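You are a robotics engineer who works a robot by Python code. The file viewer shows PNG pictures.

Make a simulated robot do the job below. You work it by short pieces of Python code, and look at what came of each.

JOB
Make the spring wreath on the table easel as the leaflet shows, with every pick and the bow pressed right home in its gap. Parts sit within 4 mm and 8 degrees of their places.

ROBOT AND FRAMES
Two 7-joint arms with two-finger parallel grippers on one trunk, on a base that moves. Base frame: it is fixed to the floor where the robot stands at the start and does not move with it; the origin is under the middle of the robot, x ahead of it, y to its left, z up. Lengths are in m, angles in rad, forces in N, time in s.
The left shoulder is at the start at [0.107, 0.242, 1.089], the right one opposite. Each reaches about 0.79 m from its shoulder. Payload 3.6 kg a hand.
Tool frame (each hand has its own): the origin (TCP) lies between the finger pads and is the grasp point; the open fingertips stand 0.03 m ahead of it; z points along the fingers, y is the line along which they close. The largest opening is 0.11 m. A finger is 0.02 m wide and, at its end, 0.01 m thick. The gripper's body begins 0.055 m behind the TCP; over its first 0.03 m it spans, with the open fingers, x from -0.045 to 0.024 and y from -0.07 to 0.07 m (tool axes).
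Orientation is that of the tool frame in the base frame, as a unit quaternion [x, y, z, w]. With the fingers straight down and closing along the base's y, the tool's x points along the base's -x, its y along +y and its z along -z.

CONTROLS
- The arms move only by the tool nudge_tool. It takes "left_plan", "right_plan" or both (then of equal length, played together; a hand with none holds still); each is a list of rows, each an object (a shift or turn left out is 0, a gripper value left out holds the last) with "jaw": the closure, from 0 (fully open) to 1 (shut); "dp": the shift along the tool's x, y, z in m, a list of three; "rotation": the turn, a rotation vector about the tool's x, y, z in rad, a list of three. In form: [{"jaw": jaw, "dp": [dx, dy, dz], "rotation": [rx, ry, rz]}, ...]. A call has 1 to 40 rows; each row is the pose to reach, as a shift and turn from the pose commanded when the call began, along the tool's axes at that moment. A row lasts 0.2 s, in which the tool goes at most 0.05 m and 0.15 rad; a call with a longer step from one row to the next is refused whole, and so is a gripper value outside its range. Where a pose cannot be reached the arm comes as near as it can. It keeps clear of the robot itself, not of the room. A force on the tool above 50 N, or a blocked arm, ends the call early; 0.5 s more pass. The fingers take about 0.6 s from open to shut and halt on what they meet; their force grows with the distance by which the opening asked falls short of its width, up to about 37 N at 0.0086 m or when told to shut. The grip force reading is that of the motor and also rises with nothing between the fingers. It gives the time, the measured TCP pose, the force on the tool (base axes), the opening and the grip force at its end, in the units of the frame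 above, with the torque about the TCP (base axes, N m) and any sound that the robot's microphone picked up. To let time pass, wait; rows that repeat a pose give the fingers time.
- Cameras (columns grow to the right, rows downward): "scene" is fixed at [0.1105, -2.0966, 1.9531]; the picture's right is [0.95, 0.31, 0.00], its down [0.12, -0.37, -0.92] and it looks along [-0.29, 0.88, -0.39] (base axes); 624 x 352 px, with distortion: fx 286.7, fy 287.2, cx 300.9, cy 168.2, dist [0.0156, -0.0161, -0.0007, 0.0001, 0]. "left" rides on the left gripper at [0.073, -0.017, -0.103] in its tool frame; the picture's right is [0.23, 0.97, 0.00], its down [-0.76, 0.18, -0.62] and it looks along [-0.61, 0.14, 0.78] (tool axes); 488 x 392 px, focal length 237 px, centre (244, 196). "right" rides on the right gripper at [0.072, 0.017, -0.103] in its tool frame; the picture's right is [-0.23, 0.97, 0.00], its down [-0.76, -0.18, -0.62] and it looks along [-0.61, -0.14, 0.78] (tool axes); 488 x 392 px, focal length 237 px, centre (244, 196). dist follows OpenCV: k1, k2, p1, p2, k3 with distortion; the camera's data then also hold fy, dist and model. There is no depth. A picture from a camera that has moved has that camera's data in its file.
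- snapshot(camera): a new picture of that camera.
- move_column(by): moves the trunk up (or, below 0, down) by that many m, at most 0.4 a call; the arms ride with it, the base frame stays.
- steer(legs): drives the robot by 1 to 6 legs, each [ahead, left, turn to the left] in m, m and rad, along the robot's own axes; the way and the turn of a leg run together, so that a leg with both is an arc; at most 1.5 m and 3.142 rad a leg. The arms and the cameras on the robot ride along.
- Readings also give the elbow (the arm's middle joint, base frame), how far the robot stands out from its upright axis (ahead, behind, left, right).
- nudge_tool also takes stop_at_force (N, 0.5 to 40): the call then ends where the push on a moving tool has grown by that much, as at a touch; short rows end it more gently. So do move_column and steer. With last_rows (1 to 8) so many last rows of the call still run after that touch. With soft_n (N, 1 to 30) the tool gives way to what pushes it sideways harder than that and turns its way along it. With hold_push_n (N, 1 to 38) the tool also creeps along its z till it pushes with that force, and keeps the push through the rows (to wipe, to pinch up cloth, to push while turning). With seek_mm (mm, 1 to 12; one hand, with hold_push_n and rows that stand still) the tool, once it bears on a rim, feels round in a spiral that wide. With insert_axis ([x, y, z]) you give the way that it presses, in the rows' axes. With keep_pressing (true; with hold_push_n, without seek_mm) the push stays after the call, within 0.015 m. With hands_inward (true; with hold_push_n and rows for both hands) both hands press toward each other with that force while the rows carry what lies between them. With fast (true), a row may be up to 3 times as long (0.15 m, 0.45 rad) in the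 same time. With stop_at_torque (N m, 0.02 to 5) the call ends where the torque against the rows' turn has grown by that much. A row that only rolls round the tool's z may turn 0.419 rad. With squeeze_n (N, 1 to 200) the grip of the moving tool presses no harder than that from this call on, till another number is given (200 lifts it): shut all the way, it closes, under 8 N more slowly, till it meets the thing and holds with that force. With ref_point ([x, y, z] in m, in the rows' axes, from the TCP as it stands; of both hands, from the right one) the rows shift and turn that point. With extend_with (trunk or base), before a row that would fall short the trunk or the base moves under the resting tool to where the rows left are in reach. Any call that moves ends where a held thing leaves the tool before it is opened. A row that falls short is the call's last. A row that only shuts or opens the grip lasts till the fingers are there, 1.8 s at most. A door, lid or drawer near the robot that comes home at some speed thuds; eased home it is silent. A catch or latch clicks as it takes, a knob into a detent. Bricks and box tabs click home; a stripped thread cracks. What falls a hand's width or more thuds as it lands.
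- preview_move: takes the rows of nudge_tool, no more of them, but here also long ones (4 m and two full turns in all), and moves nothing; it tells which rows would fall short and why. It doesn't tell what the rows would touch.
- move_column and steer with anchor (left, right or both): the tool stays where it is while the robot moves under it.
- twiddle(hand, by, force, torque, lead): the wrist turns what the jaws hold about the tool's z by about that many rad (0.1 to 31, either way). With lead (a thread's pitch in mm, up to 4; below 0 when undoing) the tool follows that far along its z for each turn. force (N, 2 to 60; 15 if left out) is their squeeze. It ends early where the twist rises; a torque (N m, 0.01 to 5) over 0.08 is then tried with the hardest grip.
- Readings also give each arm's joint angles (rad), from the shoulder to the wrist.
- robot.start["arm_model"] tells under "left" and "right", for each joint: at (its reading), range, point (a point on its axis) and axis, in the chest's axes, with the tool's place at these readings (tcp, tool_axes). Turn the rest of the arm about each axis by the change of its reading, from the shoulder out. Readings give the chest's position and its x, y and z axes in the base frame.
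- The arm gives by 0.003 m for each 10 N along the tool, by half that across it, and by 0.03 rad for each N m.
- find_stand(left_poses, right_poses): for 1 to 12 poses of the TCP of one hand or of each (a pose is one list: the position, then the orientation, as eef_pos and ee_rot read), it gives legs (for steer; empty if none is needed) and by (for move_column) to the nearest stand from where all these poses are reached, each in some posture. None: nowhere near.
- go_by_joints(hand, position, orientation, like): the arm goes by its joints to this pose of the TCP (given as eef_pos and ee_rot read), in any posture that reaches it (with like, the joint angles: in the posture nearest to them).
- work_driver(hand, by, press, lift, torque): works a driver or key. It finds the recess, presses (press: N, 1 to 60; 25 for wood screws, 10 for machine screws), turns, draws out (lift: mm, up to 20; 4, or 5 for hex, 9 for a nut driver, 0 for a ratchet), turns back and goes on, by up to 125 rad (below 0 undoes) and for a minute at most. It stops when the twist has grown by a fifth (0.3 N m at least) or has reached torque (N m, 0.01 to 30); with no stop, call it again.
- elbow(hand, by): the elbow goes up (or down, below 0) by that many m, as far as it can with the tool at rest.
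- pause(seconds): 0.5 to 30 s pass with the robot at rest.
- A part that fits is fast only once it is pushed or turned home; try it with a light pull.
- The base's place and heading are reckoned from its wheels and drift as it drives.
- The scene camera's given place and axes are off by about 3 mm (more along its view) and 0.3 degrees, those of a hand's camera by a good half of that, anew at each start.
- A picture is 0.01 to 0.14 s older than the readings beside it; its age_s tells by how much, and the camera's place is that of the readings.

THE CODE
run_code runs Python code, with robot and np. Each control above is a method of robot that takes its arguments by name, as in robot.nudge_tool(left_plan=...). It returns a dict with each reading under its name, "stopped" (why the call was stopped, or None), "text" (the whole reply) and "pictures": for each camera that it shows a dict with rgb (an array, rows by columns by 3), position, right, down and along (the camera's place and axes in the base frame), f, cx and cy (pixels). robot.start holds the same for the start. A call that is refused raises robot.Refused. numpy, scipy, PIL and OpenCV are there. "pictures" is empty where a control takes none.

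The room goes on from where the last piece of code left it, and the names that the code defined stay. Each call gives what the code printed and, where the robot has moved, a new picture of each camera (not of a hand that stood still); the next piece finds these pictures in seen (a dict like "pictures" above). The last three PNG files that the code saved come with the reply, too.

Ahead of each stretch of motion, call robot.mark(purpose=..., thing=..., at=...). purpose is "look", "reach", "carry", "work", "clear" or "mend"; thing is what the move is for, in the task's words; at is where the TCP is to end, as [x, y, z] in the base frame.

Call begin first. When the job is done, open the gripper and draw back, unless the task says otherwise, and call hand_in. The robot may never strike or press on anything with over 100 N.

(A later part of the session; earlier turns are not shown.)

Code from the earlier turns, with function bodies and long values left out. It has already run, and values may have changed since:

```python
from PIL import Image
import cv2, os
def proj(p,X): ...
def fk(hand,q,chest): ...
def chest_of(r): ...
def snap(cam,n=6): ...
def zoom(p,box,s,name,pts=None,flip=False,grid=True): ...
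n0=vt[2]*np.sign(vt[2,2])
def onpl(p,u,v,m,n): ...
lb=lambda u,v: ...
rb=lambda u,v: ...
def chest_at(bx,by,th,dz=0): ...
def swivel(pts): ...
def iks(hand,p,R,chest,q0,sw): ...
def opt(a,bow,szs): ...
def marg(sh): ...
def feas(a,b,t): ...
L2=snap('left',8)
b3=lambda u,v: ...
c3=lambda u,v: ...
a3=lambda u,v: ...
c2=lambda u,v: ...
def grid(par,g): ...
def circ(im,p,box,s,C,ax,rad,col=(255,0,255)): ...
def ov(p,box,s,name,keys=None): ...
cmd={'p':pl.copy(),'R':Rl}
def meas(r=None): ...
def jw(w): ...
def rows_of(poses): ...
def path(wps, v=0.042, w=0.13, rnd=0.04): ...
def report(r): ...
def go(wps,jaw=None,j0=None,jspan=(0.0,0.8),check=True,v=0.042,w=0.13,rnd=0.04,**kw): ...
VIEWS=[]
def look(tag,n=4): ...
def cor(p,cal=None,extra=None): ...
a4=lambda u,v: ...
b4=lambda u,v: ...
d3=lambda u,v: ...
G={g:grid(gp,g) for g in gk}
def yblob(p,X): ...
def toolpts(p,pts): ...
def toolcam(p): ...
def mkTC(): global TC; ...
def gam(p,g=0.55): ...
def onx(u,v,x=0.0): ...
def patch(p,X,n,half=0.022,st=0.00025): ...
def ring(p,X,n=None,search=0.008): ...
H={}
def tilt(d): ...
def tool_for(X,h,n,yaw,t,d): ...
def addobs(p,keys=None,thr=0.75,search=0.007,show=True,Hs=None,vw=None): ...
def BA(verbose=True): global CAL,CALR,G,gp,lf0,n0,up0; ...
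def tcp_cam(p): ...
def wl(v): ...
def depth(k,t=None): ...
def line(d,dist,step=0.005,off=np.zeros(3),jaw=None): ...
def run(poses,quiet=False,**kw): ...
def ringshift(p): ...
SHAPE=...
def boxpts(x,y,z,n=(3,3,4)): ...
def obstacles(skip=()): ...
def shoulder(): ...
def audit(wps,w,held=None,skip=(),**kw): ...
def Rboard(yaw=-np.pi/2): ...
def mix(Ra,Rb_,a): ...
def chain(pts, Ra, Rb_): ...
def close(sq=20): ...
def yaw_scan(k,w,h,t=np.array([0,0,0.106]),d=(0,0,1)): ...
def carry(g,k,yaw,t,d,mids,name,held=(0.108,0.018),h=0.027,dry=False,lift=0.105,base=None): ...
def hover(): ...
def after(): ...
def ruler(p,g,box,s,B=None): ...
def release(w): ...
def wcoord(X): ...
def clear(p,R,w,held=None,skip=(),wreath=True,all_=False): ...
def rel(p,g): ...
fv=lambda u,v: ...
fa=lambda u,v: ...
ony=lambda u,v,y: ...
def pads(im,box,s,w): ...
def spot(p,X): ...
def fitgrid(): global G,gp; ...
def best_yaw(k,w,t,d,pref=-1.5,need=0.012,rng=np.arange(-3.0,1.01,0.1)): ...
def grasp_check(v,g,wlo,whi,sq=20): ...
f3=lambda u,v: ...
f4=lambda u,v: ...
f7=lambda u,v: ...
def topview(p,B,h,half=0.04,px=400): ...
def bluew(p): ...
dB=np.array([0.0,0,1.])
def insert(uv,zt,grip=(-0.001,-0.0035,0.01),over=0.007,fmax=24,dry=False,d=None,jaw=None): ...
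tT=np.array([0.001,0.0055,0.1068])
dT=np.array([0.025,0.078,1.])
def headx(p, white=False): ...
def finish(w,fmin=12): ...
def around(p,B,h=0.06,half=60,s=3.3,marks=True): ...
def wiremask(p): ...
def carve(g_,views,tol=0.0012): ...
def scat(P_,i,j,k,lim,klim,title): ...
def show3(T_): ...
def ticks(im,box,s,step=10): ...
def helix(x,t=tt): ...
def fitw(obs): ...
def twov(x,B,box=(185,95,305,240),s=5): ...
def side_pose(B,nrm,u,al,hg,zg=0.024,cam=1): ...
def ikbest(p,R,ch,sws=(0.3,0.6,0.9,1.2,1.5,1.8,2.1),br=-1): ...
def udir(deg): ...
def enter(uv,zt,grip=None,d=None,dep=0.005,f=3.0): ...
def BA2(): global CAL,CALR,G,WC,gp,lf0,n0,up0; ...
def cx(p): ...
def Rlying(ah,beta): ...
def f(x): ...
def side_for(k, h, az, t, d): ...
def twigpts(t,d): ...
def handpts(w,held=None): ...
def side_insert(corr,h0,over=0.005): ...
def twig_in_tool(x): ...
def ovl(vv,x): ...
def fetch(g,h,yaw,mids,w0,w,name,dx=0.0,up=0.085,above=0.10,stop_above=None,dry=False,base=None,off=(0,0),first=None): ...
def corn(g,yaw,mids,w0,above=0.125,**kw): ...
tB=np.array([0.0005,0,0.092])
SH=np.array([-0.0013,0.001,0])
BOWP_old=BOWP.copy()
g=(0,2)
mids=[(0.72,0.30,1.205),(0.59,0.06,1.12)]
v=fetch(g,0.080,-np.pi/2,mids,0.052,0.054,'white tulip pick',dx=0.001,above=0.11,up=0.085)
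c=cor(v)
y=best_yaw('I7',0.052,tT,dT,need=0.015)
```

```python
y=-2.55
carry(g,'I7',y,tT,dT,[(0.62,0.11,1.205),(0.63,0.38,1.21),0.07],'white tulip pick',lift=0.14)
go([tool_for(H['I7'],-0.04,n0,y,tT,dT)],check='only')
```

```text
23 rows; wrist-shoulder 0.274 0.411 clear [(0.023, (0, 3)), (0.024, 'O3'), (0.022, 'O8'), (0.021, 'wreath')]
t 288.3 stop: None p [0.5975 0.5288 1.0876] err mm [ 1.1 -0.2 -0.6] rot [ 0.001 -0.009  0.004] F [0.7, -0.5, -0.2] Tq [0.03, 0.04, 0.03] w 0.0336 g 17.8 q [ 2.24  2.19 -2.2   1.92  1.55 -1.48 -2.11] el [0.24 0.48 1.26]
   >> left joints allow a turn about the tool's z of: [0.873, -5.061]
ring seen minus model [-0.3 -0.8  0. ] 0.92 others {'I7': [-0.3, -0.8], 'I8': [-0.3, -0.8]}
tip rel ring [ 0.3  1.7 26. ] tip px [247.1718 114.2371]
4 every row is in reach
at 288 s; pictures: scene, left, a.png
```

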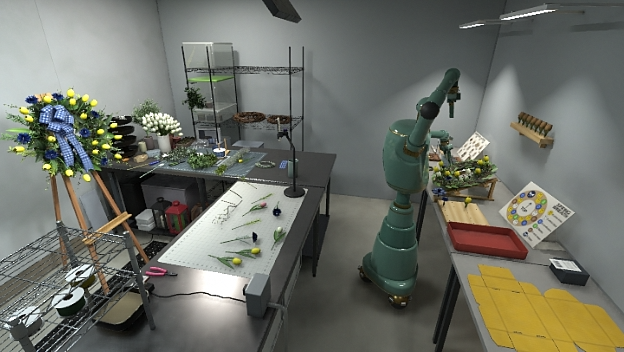

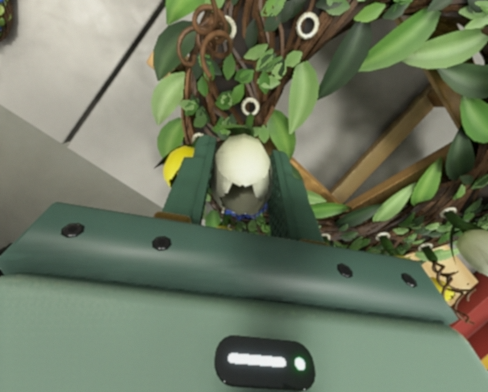

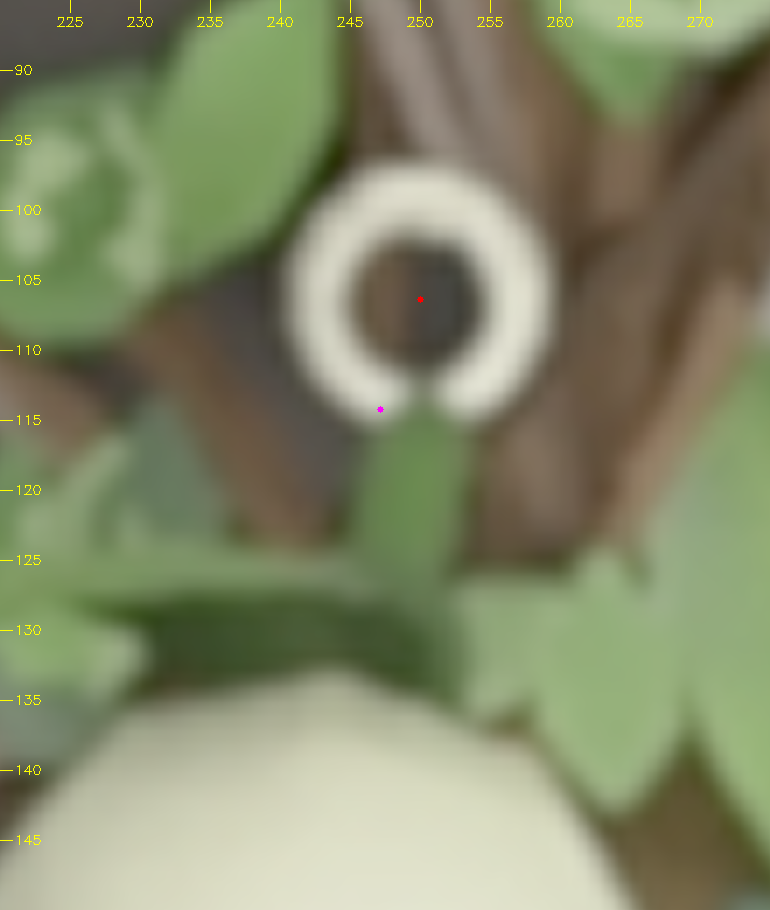

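```python
insert((250.0,115.9),0.1058,grip=(0.0,-0.002,0.01),over=0.0055)
finish(0.052)
```

```text
tip [  0.5   8.2 105.8] dir [0.005 0.106 0.994] err [ -1.3   1.  -26.8] turn [ 0.032 -0.001  0.014]
t 291.4 stop: None p [0.6206 0.5266 1.0314] err mm [-1.  -1.7  3.5] rot [ 0.004 -0.004  0.001] F [-4.3, 0.9, 6.8] Tq [0.1, 0.22, 0.04] w 0.0336 g 17.4 q [ 2.38  2.14 -2.48  1.79  1.37 -1.31 -2.11] el [0.27 0.48 1.25]
   >> left joints allow a turn about the tool's z of: [0.873, -5.236]
   >> heard: snap
depth mm 34.8 33.8 F [-1.1  1.2  7.9] rings {'I8': [-0.3, 0.5]}
t 292.1 stop: None p [0.6216 0.5273 1.0302] err mm [-1.8 -1.2  6.5] rot [ 0.009 -0.007  0.002] F [-8.7, -0.3, 15.9] Tq [0.11, 0.19, 0.06] w 0.0336 g 17.8 q [ 2.38  2.13 -2.48  1.79  1.36 -1.3  -2.11] el [0.27 0.48 1.25]
   >> left joints allow a turn about the tool's z of: [0.873, -5.236]
depth mm 34.6 35.3 F [-1.5  0.4 18.1] rings {'I8': [-0.3, -0.5]}
t 293.2 stop: None p [0.6223 0.5267 1.0302] err mm [ 1.9 -1.5 -0.5] rot [ 0.004 -0.004  0.001] F [-0.2, 0.0, 1.6] Tq [-0.01, 0.03, 0.0] w 0.0527 g 0.1 q [ 2.37  2.13 -2.47  1.8   1.37 -1.3  -2.11] el [0.27 0.48 1.25]
   >> left joints allow a turn about the tool's z of: [0.873, -5.236]
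resync [ 1.8 -0.4 -0.1]
at 293 s; pictures: scene, left, b.png
```

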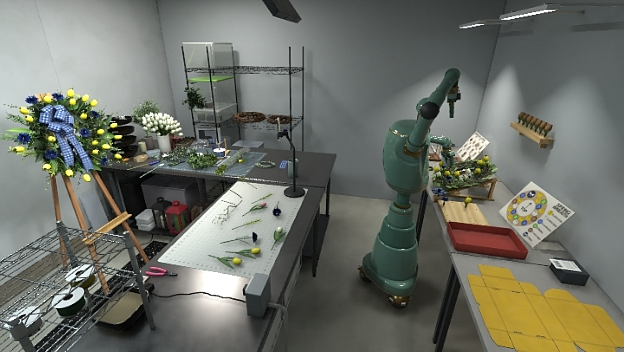

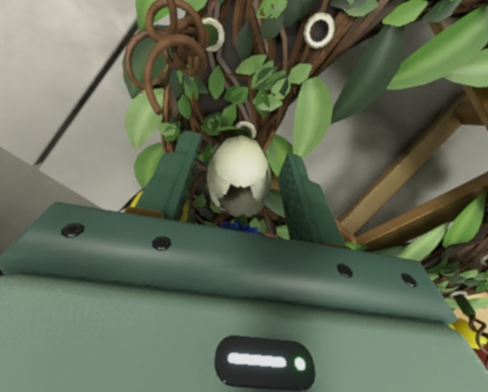

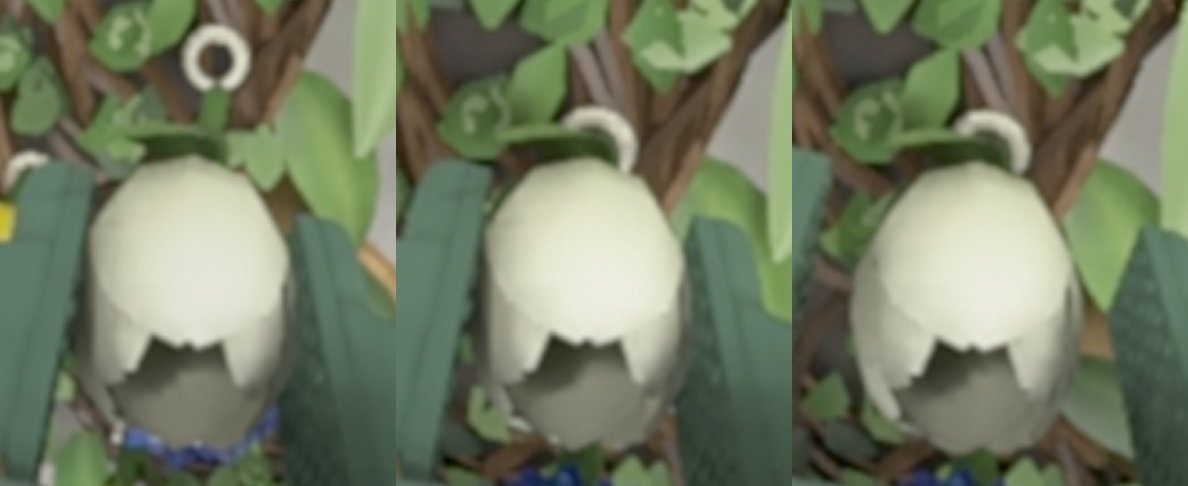

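```python
g=(2,3)
mids=[(0.62,0.38,1.16),(0.68,0.12,1.15)]
fetch(g,0.080,-np.pi/2,mids,0.052,0.054,'yellow tulip pick',dx=0.001,above=0.11,up=0.09,dry=True);
```

```text
21 rows; wrist-shoulder 0.294 0.479 clear [(0.016, 'O7'), (0.018, 'O7')]
21 every row is in reach
at 293 s; pictures: scene
```

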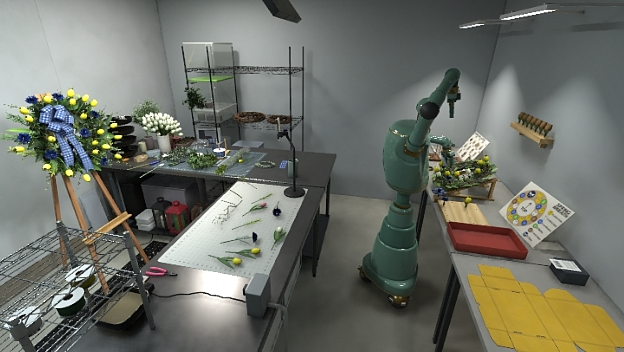

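```python
v=fetch(g,0.080,-np.pi/2,mids,0.052,0.054,'yellow tulip pick',dx=0.001,above=0.11,up=0.09)
grasp_check(v,g,0.03,0.039)
y=best_yaw('I8',0.052,tT,dT,need=0.015)
carry(g,'I8',y,tT,dT,[(0.67,0.11,1.21),(0.66,0.38,1.21),0.07],'yellow tulip pick',lift=0.15,dry=True)
```

```text
21 rows; wrist-shoulder 0.294 0.479 clear [(0.016, 'O7'), (0.018, 'O7')]
t 297.8 stop: None p [0.6961 0.0256 0.9364] err mm [ 0.6 -0.9 -0.3] rot [ 0.002 -0.007  0.001] F [0.6, -0.3, 0.0] Tq [0.05, -0.02, 0.04] w 0.0535 g 0.0 q [ 1.37  0.4  -2.05  1.51  1.66 -1.17  0.2 ] el [0.62 0.25 1.29]
   >> left joints allow a turn about the tool's z of: [3.142, -2.967]
cam-cmd [ 1.1  0.8 -1. ]
t 299.2 stop: None p [0.6963 0.0257 0.936 ] err mm [ 0.8 -0.8 -0.7] rot [ 0.002 -0.007  0.001] F [-0.3, -0.2, 0.1] Tq [0.01, 0.02, 0.02] w 0.036 g 17.4 q [ 1.37  0.4  -2.05  1.5   1.66 -1.17  0.2 ] el [0.62 0.25 1.29]
   >> left joints allow a turn about the tool's z of: [3.142, -2.967]
grasp height 0.07893009610627372
yaw -0.8 clear 0.015
22 rows; wrist-shoulder 0.315 0.471 clear [(0.015, 'O3'), (0.024, 'I2'), (0.022, 'I2'), (0.021, 'wreath')]
22 every row is in reach
at 299 s; pictures: scene, left, c.png
```

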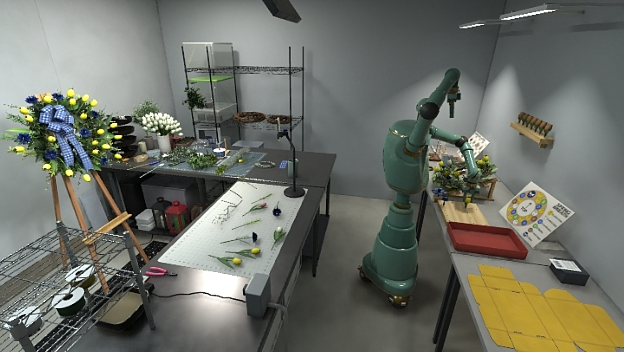

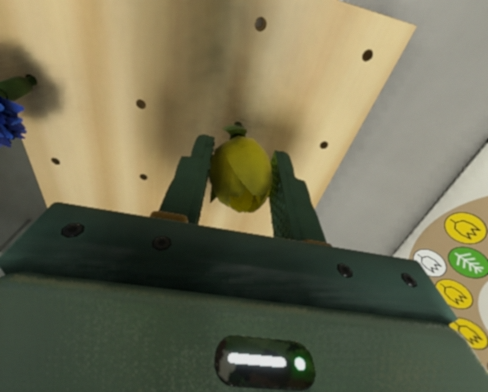

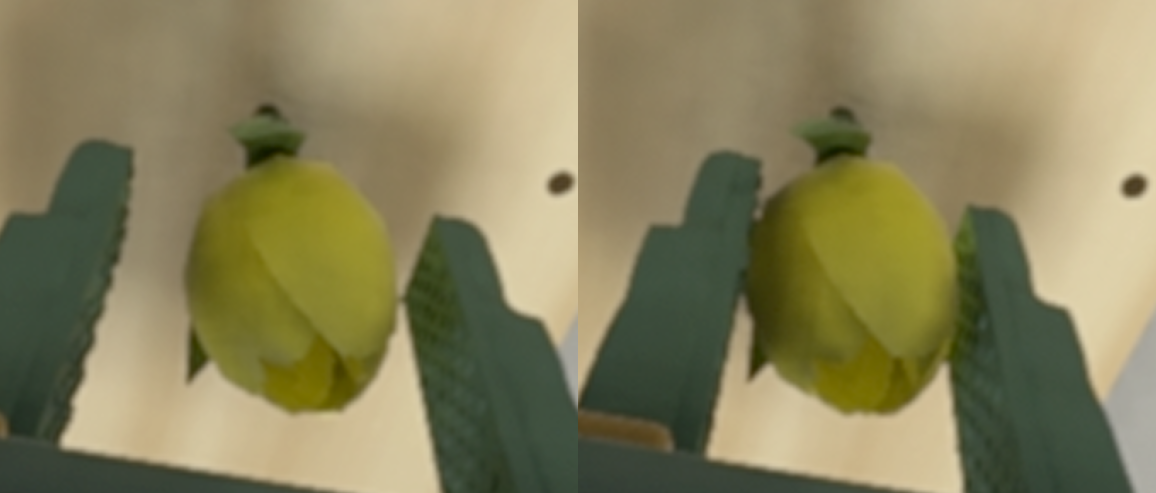

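```python
y=-0.7
print(clear(*tool_for(H['I8'],-0.032,n0,y,tT,dT),0.052,wreath=False,all_=True))
carry(g,'I8',y,tT,dT,[(0.66,0.11,1.22),(0.65,0.38,1.215),0.07],'yellow tulip pick',lift=0.15)
```

```text
[(0.018, 'I7'), (0.023, 'O8'), (0.07, 'O7')]
22 rows; wrist-shoulder 0.305 0.47 clear [(0.023, 'O3'), (0.021, 'wreath')]
t 304.1 stop: None p [0.6647 0.5501 1.1201] err mm [ 0.2 -0.3  0.6] rot [ 0.004 -0.003 -0.005] F [0.4, -0.5, 0.6] Tq [0.01, 0.0, -0.02] w 0.0356 g 17.9 q [ 2.44  1.98 -2.3   1.62  1.79 -1.49 -0.41] el [0.31 0.5  1.28]
   >> left joints allow a turn about the tool's z of: [2.618, -3.491]
ring seen minus model [-1.3 -0.5  0. ] 0.95 others {'I8': [-1.3, -0.5], 'O9': [-1.3, -0.8]}
tip rel ring [ 1.5 -0.7 27.1] tip px [247.1718 114.2371]
at 304 s; pictures: scene, left, a.png
```

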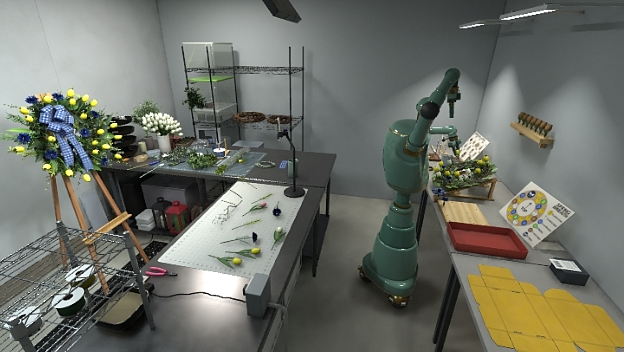

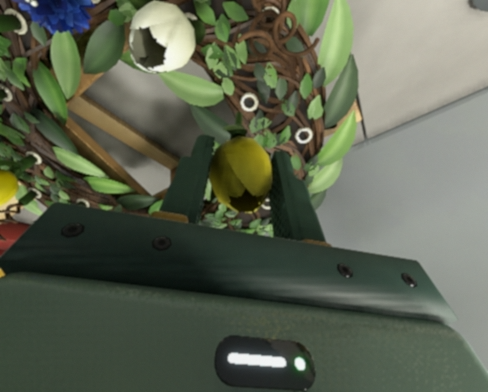

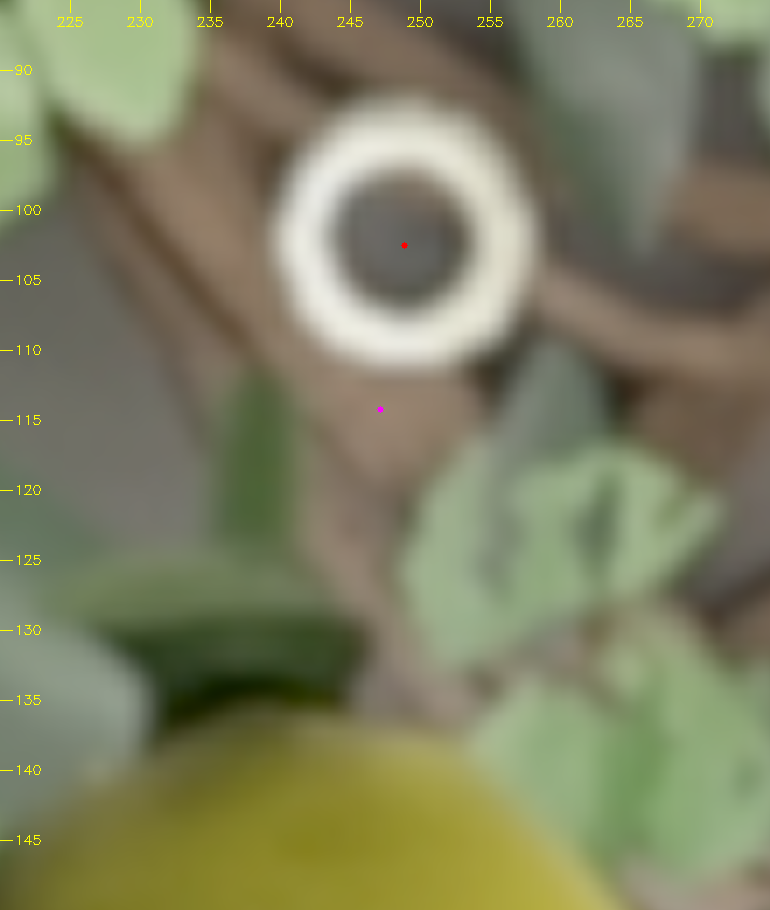

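```python
insert((238.5,113.8),0.1058,grip=(0.0,-0.003,0.01),over=0.0065)
finish(0.052)
```

```text
tip [ -0.   -2.2 105.8] dir [-0.     0.008  1.   ] err [  3.2   6.8 -28.7] turn [ 0.064 -0.026  0.027]
t 307.4 stop: None p [0.6893 0.5508 1.064 ] err mm [-2.6 -1.5  6.4] rot [-0.004 -0.006 -0.004] F [-8.9, -2.2, 12.6] Tq [-0.18, 0.28, -0.09] w 0.0356 g 17.7 q [ 2.32  1.8  -2.56  1.5   1.7  -1.01 -0.48] el [0.34 0.5  1.32]
   >> left joints allow a turn about the tool's z of: [2.443, -3.491]
   >> heard: snap
depth mm 34.0 32.6 F [-3.1 -1.5 15.2] rings {'O9': [-0.8, 1.3]}
t 308.5 stop: None p [0.6893 0.5512 1.0637] err mm [-0.  -0.9  0.3] rot [ 0.006 -0.008 -0.003] F [0.2, 0.3, -0.7] Tq [0.01, 0.0, 0.01] w 0.0516 g 0.1 q [ 2.25  1.8  -2.5   1.53  1.69 -1.   -0.47] el [0.34 0.51 1.33]
   >> left joints allow a turn about the tool's z of: [2.443, -3.491]
resync [-0.3 -0.7  0.1]
at 308 s; pictures: scene, left, b.png
```

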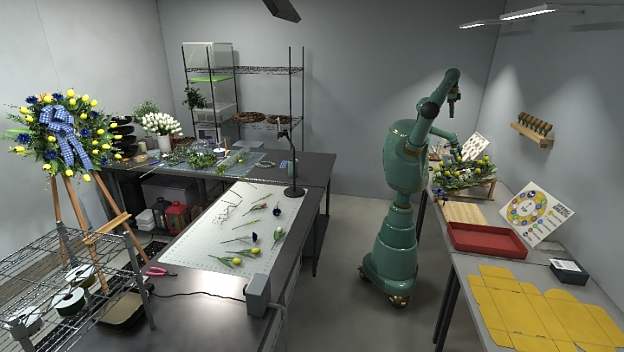

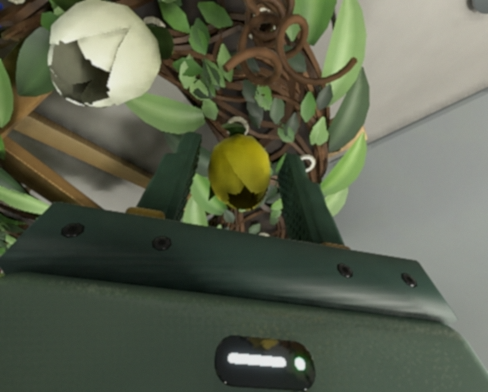

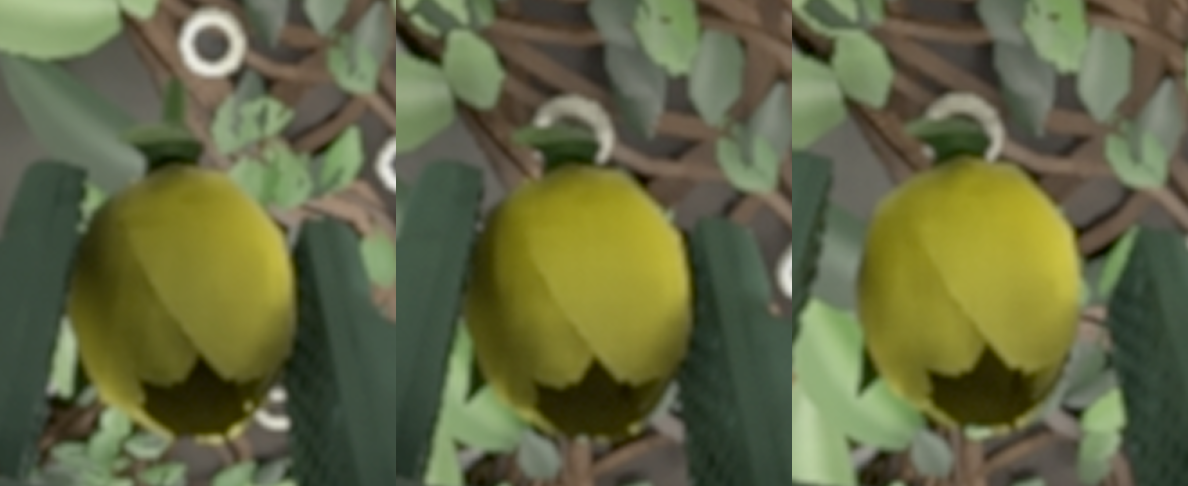

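```python
print(BOWP_old,SHAPE['bow'])
lst=[]
for i,vv in enumerate(VIEWS):
    try:
        c=cor(vv); X=BOWP_old+[0,0,0.03]; d=X-c['position']
        if d@c['along']>0.02:
            uv=proj(c,X)
            if 0<uv[0]<488 and 0<uv[1]<(200+0.13*uv[0]): lst.append((round(np.linalg.norm(d),3),i,vv.get('tag'),np.round(uv).tolist(),np.round(d/np.linalg.norm(d),2).tolist()))
    except Exception as e: pass
for x in sorted(lst): print(x)
```

```text
[0.5245 0.148  0.858 ] (0.03, 0.07, 0.058)
(np.float64(0.306), 60, 'iI4', [47.0, 175.0], [0.09, -0.74, -0.66])
(np.float64(0.307), 61, 'rI4', [46.0, 174.0], [0.09, -0.74, -0.66])
(np.float64(0.319), 64, 'hO4', [196.0, 212.0], [-0.05, -0.54, -0.84])
(np.float64(0.333), 54, 'hI3', [40.0, 72.0], [-0.02, -0.56, -0.83])
(np.float64(0.348), 59, 'hI4', [86.0, 145.0], [0.15, -0.67, -0.73])
(np.float64(0.361), 12, 'hO5', [161.0, 213.0], [0.24, -0.71, -0.66])
(np.float64(0.604), 100, 'drvL', [50.0, 162.0], [-0.34, -0.45, -0.82])
at 308 s; pictures: none, as the robot has not moved
```

```python
def crop(vv,X,half=0.085,S=400):
    c=cor(vv); d=X-c['position']; dist=np.linalg.norm(d); a=d/dist
    up=np.array([0,0,1.]); r_=np.cross(a,up); r_/=np.linalg.norm(r_); dn=np.cross(a,r_)
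    t=np.linspace(-half,half,S); U,V=np.meshgrid(t,t); P=X+U[...,None]*r_+V[...,None]*dn
    uv=proj(c,P.reshape(-1,3)).reshape(S,S,2).astype(np.float32)
    return cv2.remap(gam(vv,0.7)['rgb'],uv[...,0],uv[...,1],cv2.INTER_CUBIC),a
ims=[crop(VIEWS[i],BOWP_old+[0,0,0.04])[0] for i in (60,64,54,59,12,100)]
Image.fromarray(np.vstack([np.hstack(ims[:3]),np.hstack(ims[3:])])).save('a.png')
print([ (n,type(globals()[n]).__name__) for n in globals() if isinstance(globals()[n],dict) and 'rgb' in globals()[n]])
print([x.get('tag') for x in VIEWS[:20]])
```

```text
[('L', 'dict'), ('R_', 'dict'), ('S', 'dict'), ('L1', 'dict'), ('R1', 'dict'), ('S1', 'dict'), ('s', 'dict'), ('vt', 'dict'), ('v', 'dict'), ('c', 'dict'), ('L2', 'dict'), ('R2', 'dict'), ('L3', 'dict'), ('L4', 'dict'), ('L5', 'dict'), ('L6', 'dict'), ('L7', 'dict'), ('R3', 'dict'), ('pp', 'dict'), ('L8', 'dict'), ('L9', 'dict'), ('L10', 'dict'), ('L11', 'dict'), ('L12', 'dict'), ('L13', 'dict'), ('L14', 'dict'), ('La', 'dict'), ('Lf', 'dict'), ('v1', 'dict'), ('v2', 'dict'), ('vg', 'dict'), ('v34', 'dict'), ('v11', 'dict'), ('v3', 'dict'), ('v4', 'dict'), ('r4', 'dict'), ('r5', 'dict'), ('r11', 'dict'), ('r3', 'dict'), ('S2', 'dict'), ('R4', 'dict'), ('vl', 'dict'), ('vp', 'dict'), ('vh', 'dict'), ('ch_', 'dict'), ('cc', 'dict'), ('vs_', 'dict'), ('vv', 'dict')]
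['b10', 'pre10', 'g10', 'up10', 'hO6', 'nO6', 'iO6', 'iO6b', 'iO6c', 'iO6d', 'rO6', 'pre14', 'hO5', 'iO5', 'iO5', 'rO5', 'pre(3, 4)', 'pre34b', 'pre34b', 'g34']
at 308 s; pictures: a.png
```

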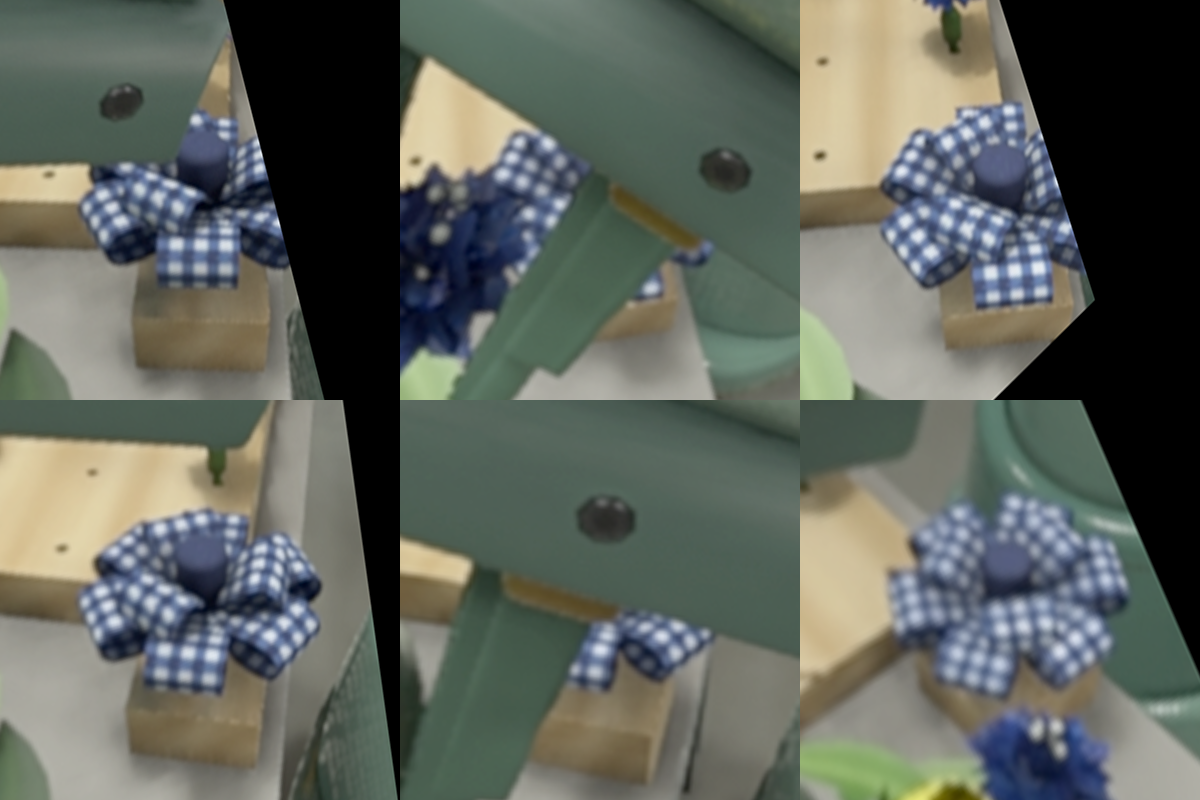

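```python
lst=[]
for n_ in ['L','L1','L2','L3','L4','L5','L6','L7','L8','L9','L10','L11','L12','L13','L14','La','Lf','vt','vg','vl','vp','vh']:
    vv=globals()[n_]; c=cor(vv); X=BOWP_old+[0,0,0.05]; d=X-c['position']
    if d@c['along']>0.02:
        uv=proj(c,X)
        if -30<uv[0]<520 and -30<uv[1]<(200+0.13*uv[0]): print(n_,round(np.linalg.norm(d),3),np.round(uv),np.round(d/np.linalg.norm(d),2),vv.get('frame'))
for i,vv in enumerate(VIEWS):
    c=cor(vv); X=BOWP_old+[0,0,0.05]; d=X-c['position']
    if d@c['along']>0.02:
        uv=proj(c,X)
        if -50<uv[0]<540 and -50<uv[1]<(210+0.13*uv[0]): print(i,vv.get('tag'),round(np.linalg.norm(d),3),np.round(uv),np.round(d/np.linalg.norm(d),2),vv.get('frame'))
Image.fromarray(np.hstack([gam(VIEWS[11],0.7)['rgb'],gam(L2,0.7)['rgb']])).save('a.png')
```

```text
L 0.569 [215. 160.] [ 0.51 -0.01 -0.86] 0
L1 0.891 [228. 101.] [ 0.46 -0.   -0.89] 0
L2 0.836 [349.   8.] [ 0.15  0.29 -0.95] 1
L3 0.415 [501.  83.] [-0.06  0.72 -0.69] 1
La 0.153 [ 74. -23.] [-0.47 -0.08 -0.88] 1
11 pre14 0.153 [ 74. -23.] [-0.47 -0.08 -0.88] 1
12 hO5 0.348 [162. 224.] [ 0.25 -0.73 -0.63] 1
26 hI0 0.507 [-33. 190.] [-0.41 -0.59 -0.69] 1
44 hO2 0.405 [-44. 109.] [-0.41 -0.41 -0.82] 1
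54 hI3 0.317 [35. 83.] [-0.02 -0.59 -0.81] 1
55 iI3 0.277 [-22. 105.] [-0.11 -0.66 -0.74] 1
56 rI3 0.28 [-24. 104.] [-0.11 -0.66 -0.74] 1
59 hI4 0.334 [ 84. 157.] [ 0.16 -0.7  -0.7 ] 1
60 iI4 0.293 [ 42. 190.] [ 0.09 -0.78 -0.62] 1
61 rI4 0.294 [ 41. 189.] [ 0.09 -0.77 -0.63] 1
64 hO4 0.302 [200. 220.] [-0.05 -0.57 -0.82] 1
100 drvL 0.588 [ 46. 167.] [-0.35 -0.46 -0.81] None
at 308 s; pictures: a.png
```

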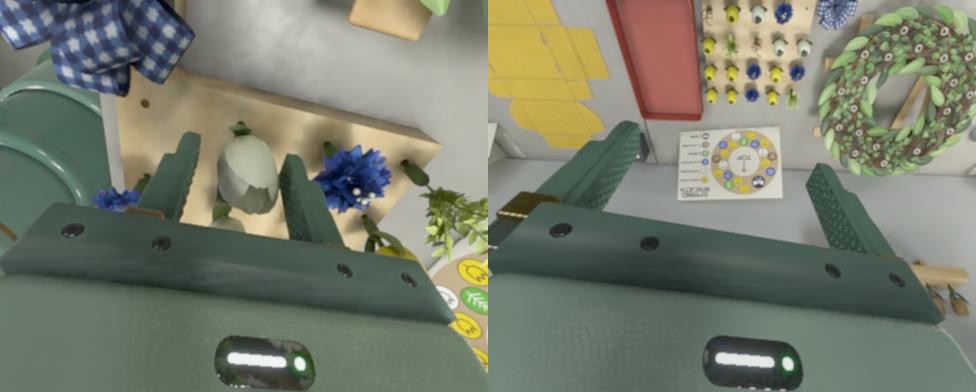

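```python
XB=BOWP_old+[0,0,0.05]
def crop2(i,X,half=0.06,S=600):
    im,a=crop(VIEWS[i],X,half,S); im=im.copy()
    for k_ in range(0,S,50):
        cv2.line(im,(k_,0),(k_,8),(255,255,0),1); cv2.putText(im,str(k_),(k_-10,20),0,0.35,(255,255,0),1); cv2.line(im,(0,k_),(8,k_),(255,255,0),1); cv2.putText(im,str(k_),(10,k_+4),0,0.35,(255,255,0),1)
    return im
def cropray(i,X,u,v_,half=0.06,S=600):
    c=cor(VIEWS[i]); d=X-c['position']; a=d/np.linalg.norm(d); r_=np.cross(a,[0,0,1.]); r_/=np.linalg.norm(r_); dn=np.cross(a,r_)
    P=X+(-half+2*half*u/(S-1))*r_+(-half+2*half*v_/(S-1))*dn; dd=P-c['position']; return c['position'],dd/np.linalg.norm(dd)
Image.fromarray(np.vstack([np.hstack([crop2(54,XB),crop2(59,XB)]),np.hstack([crop2(60,XB),crop2(100,XB+SH)])])).save('a.png')
```

```text
at 308 s; pictures: a.png
```

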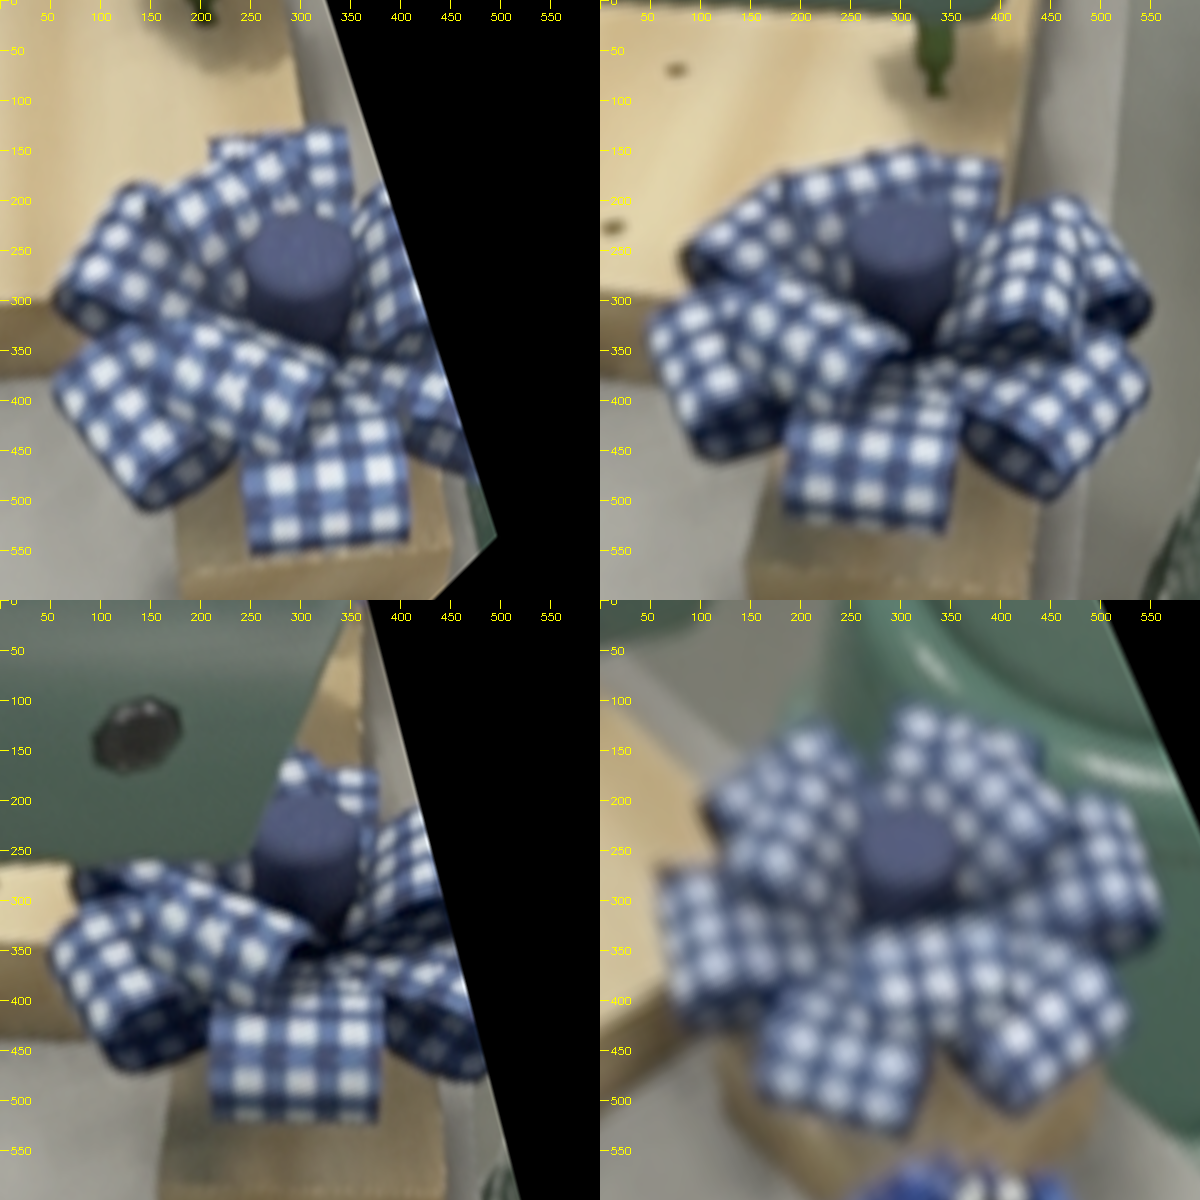

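```python
def trirays(rs):
    A=np.zeros((3,3)); b=np.zeros(3)
    for o,d in rs: M=np.eye(3)-np.outer(d,d); A+=M; b+=M@o
    X=np.linalg.solve(A,b); return X,[round(float(np.linalg.norm(np.cross(X-o,d)))*1e3,1) for o,d in rs]
def tr(obs):
    rs=[]
    for i,(u,v_) in obs.items():
        if i==100: o,d=cropray(i,XB+SH,u,v_); o=o-SH
        else: o,d=cropray(i,XB,u,v_)
        rs.append((o,d))
    X,e=trirays(rs); print(np.round(X,4),e); return X
KT=tr({54:(300,253),59:(300,235),60:(308,226),100:(305,248)})
tr({54:(335,362),59:(305,340),60:(315,335)})
tr({54:(332,472),59:(274,446),60:(301,433)})
tr({54:(180,585),59:(145,568)})
tr({54:(195,372),59:(197,327),60:(207,342)});
```

```text
[0.5239 0.1495 0.9266] [1.0, 0.3, 1.3, 0.3]
[0.5188 0.1694 0.9178] [0.4, 0.9, 0.7]
[0.5198 0.1892 0.9108] [0.3, 0.2, 0.3]
[0.5504 0.1842 0.8573] [1.2, 1.2]
[0.543  0.1618 0.907 ] [3.1, 2.0, 1.9]
at 308 s; pictures: none, as the robot has not moved
```

```python
g=(0,3)
mids=[(0.64,0.38,1.19),(0.60,0.12,1.13)]
fetch(g,0.064,np.radians(-50),mids,0.052,0.066,'cornflower pick',off=(-0.002,0.0005),above=0.11,up=0.09,dry=True);
for yy in np.arange(-2.4,0.9,0.2): print(round(yy,1),clear(*tool_for(H['O9'],-0.036,n0,yy,tB,dB),0.058,wreath=False,all_=True)[:2])
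```

```text
22 rows; wrist-shoulder 0.263 0.469 clear [(0.015, 'I7'), (0.018, 'I7')]
22 every row is in reach
-2.4 [(0.005, 'O8'), (0.013, 'I8')]
-2.2 [(-0.001, 'O8'), (0.013, 'I8')]
-2.0 [(0.006, 'O8'), (0.013, 'I8')]
-1.8 [(0.012, 'O8'), (0.013, 'I8')]
-1.6 [(0.006, 'I8'), (0.012, 'O8')]
-1.4 [(-0.002, 'I8'), (0.01, 'O8')]
-1.2 [(-0.005, 'I8'), (0.01, 'O8')]
-1.0 [(-0.003, 'I8'), (0.018, 'O8')]
-0.8 [(-0.004, 'I8'), (0.023, 'O8')]
-0.6 [(-0.002, 'I8'), (0.023, 'O8')]
-0.4 [(0.005, 'I8'), (0.023, 'O8')]
-0.2 [(0.013, 'I8'), (0.023, 'O8')]
0.0 [(0.016, 'I8'), (0.023, 'O8')]
0.2 [(0.021, 'I8'), (0.023, 'O8')]
0.4 [(0.023, 'O8'), (0.024, 'I8')]
0.6 [(0.025, 'I8'), (0.032, 'O8')]
0.8 [(0.023, 'O8'), (0.024, 'I8')]
at 308 s; pictures: scene
```

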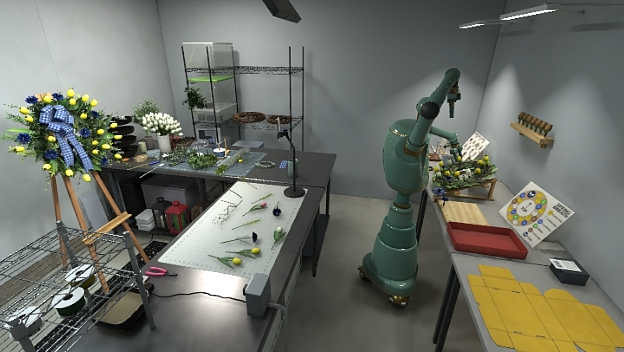

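```python
tB=corn(g,np.radians(-50),mids,0.052,above=0.11,up=0.09); print(tB)
y=0.0
carry(g,'O9',y,tB,dB,[(0.62,0.12,1.19),(0.68,0.42,1.23),0.06],'cornflower pick',held=(0.093,0.027),lift=0.14,dry=True)
```

```text
22 rows; wrist-shoulder 0.263 0.469 clear [(0.015, 'I7'), (0.018, 'I7')]
t 313.3 stop: None p [0.5475 0.0136 0.9212] err mm [0.9 0.1 0.5] rot [ 0.004 -0.006  0.001] F [-0.1, 0.1, -0.1] Tq [-0.02, -0.04, 0.01] w 0.0659 g 0.1 q [ 1.19  0.42 -2.05  1.91  1.31 -1.35  1.46] el [0.6  0.26 1.25]
   >> left joints allow a turn about the tool's z of: [4.538, -1.571]
cam-cmd [ 1.  -0.7 -0.5]
t 314.8 stop: None p [0.5485 0.0115 0.9183] err mm [ 1.9 -2.  -2.4] rot [ 0.004 -0.006  0.001] F [-0.2, 0.8, 1.2] Tq [0.0, 0.06, 0.0] w 0.0442 g 5.9 q [ 1.18  0.43 -2.05  1.91  1.31 -1.35  1.46] el [0.6  0.26 1.25]
   >> left joints allow a turn about the tool's z of: [4.538, -1.571]
hole in tool [ 0.0025 -0.0007  0.0618]
[0.0005 0.     0.0885]
23 rows; wrist-shoulder 0.281 0.506 clear [(0.02, 'I8'), (0.018, 'wreath')]
23 every row is in reach
at 315 s; pictures: scene, left, c.png
```

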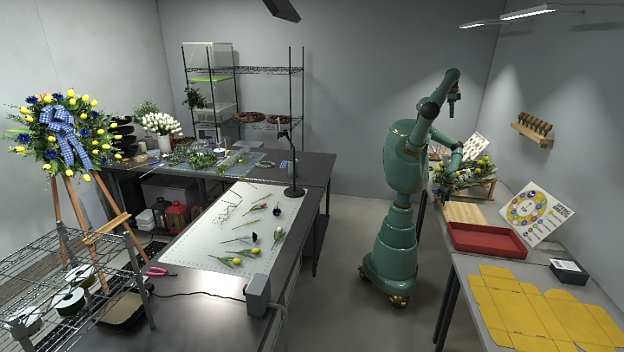

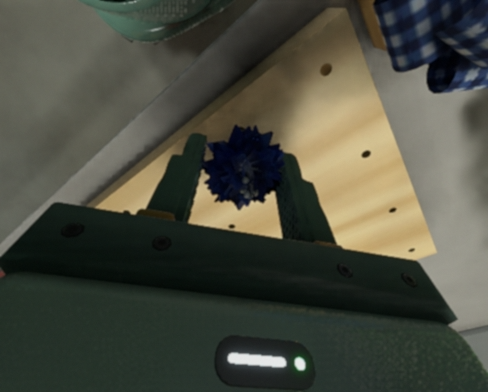

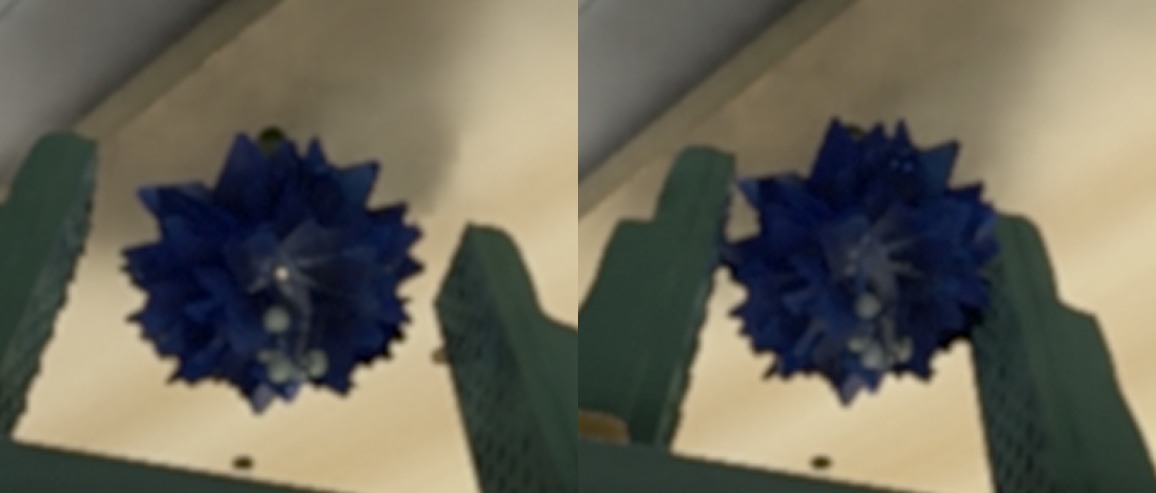

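```python
r=robot.snapshot(camera='left'); print({k:r[k] for k in r if k in ('t','left_gripper_width','left_grip_force','left_eef_pos','left_ft_force')}, r['text'][:300])
v3=look('g03b',4)
Image.fromarray(np.hstack([zoom(gam(x,0.6),(160,90,330,235),3.4,None) for x in (VIEWS[-2],v3)])).save('c.png')
```

```text
{} taken
at 315 s; pictures: c.png
```

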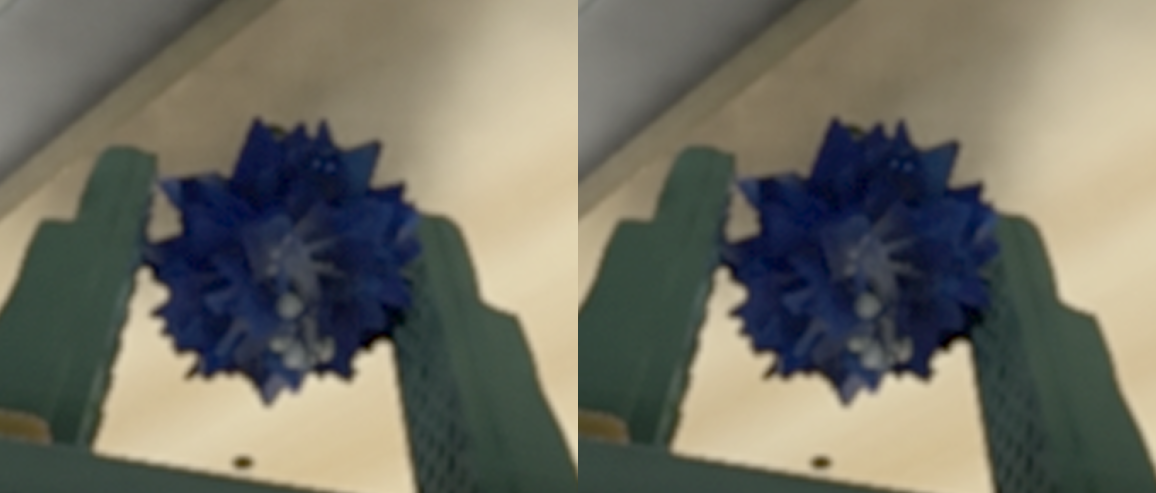

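```python
r=run([(cmd['p'].copy(),cmd['R'],jw(0.028))]*2,squeeze_n=15)
v3=look('g03c',3)
Image.fromarray(np.hstack([zoom(gam(x,0.6),(160,90,330,235),3.4,None) for x in (VIEWS[-2],v3)])).save('c.png')
assert r['left_grip_force']>4 and r['left_gripper_width']>0.026
tB=np.array([0.0015,0,0.0902])
carry(g,'O9',y,tB,dB,[(0.62,0.12,1.19),(0.68,0.42,1.23),0.06],'cornflower pick',held=(0.093,0.027),lift=0.14)
```

```text
t 315.7 stop: None p [0.5472 0.0128 0.9187] err mm [ 0.6 -0.7 -2. ] rot [ 0.    -0.004  0.002] F [-0.1, -0.4, 0.5] Tq [-0.01, 0.0, 0.02] w 0.0367 g 9.9 q [ 1.19  0.42 -2.05  1.91  1.32 -1.35  1.46] el [0.6  0.26 1.25]
   >> left joints allow a turn about the tool's z of: [4.538, -1.571]
23 rows; wrist-shoulder 0.281 0.506 clear [(0.021, 'I8'), (0.019, 'wreath')]
t 320.8 stop: None p [0.723  0.5845 1.1283] err mm [0.3 0.2 0.1] rot [ 0.002 -0.003  0.   ] F [-0.1, 0.2, 0.0] Tq [0.05, -0.01, -0.01] w 0.0297 g 6.8 q [ 1.95  1.67 -2.1   1.36  1.91 -1.12  0.14] el [0.37 0.51 1.35]
   >> left joints allow a turn about the tool's z of: [3.142, -2.793]
ring seen minus model [-0.8 -0.2 -0. ] 0.98 others {'O9': [-0.8, -0.2], 'bow': [-0.8, 0.0]}
tip rel ring [ 1.8  0.4 27.7] tip px [241.1256 119.1955]
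at 321 s; pictures: scene, left, c.png, a.png
```

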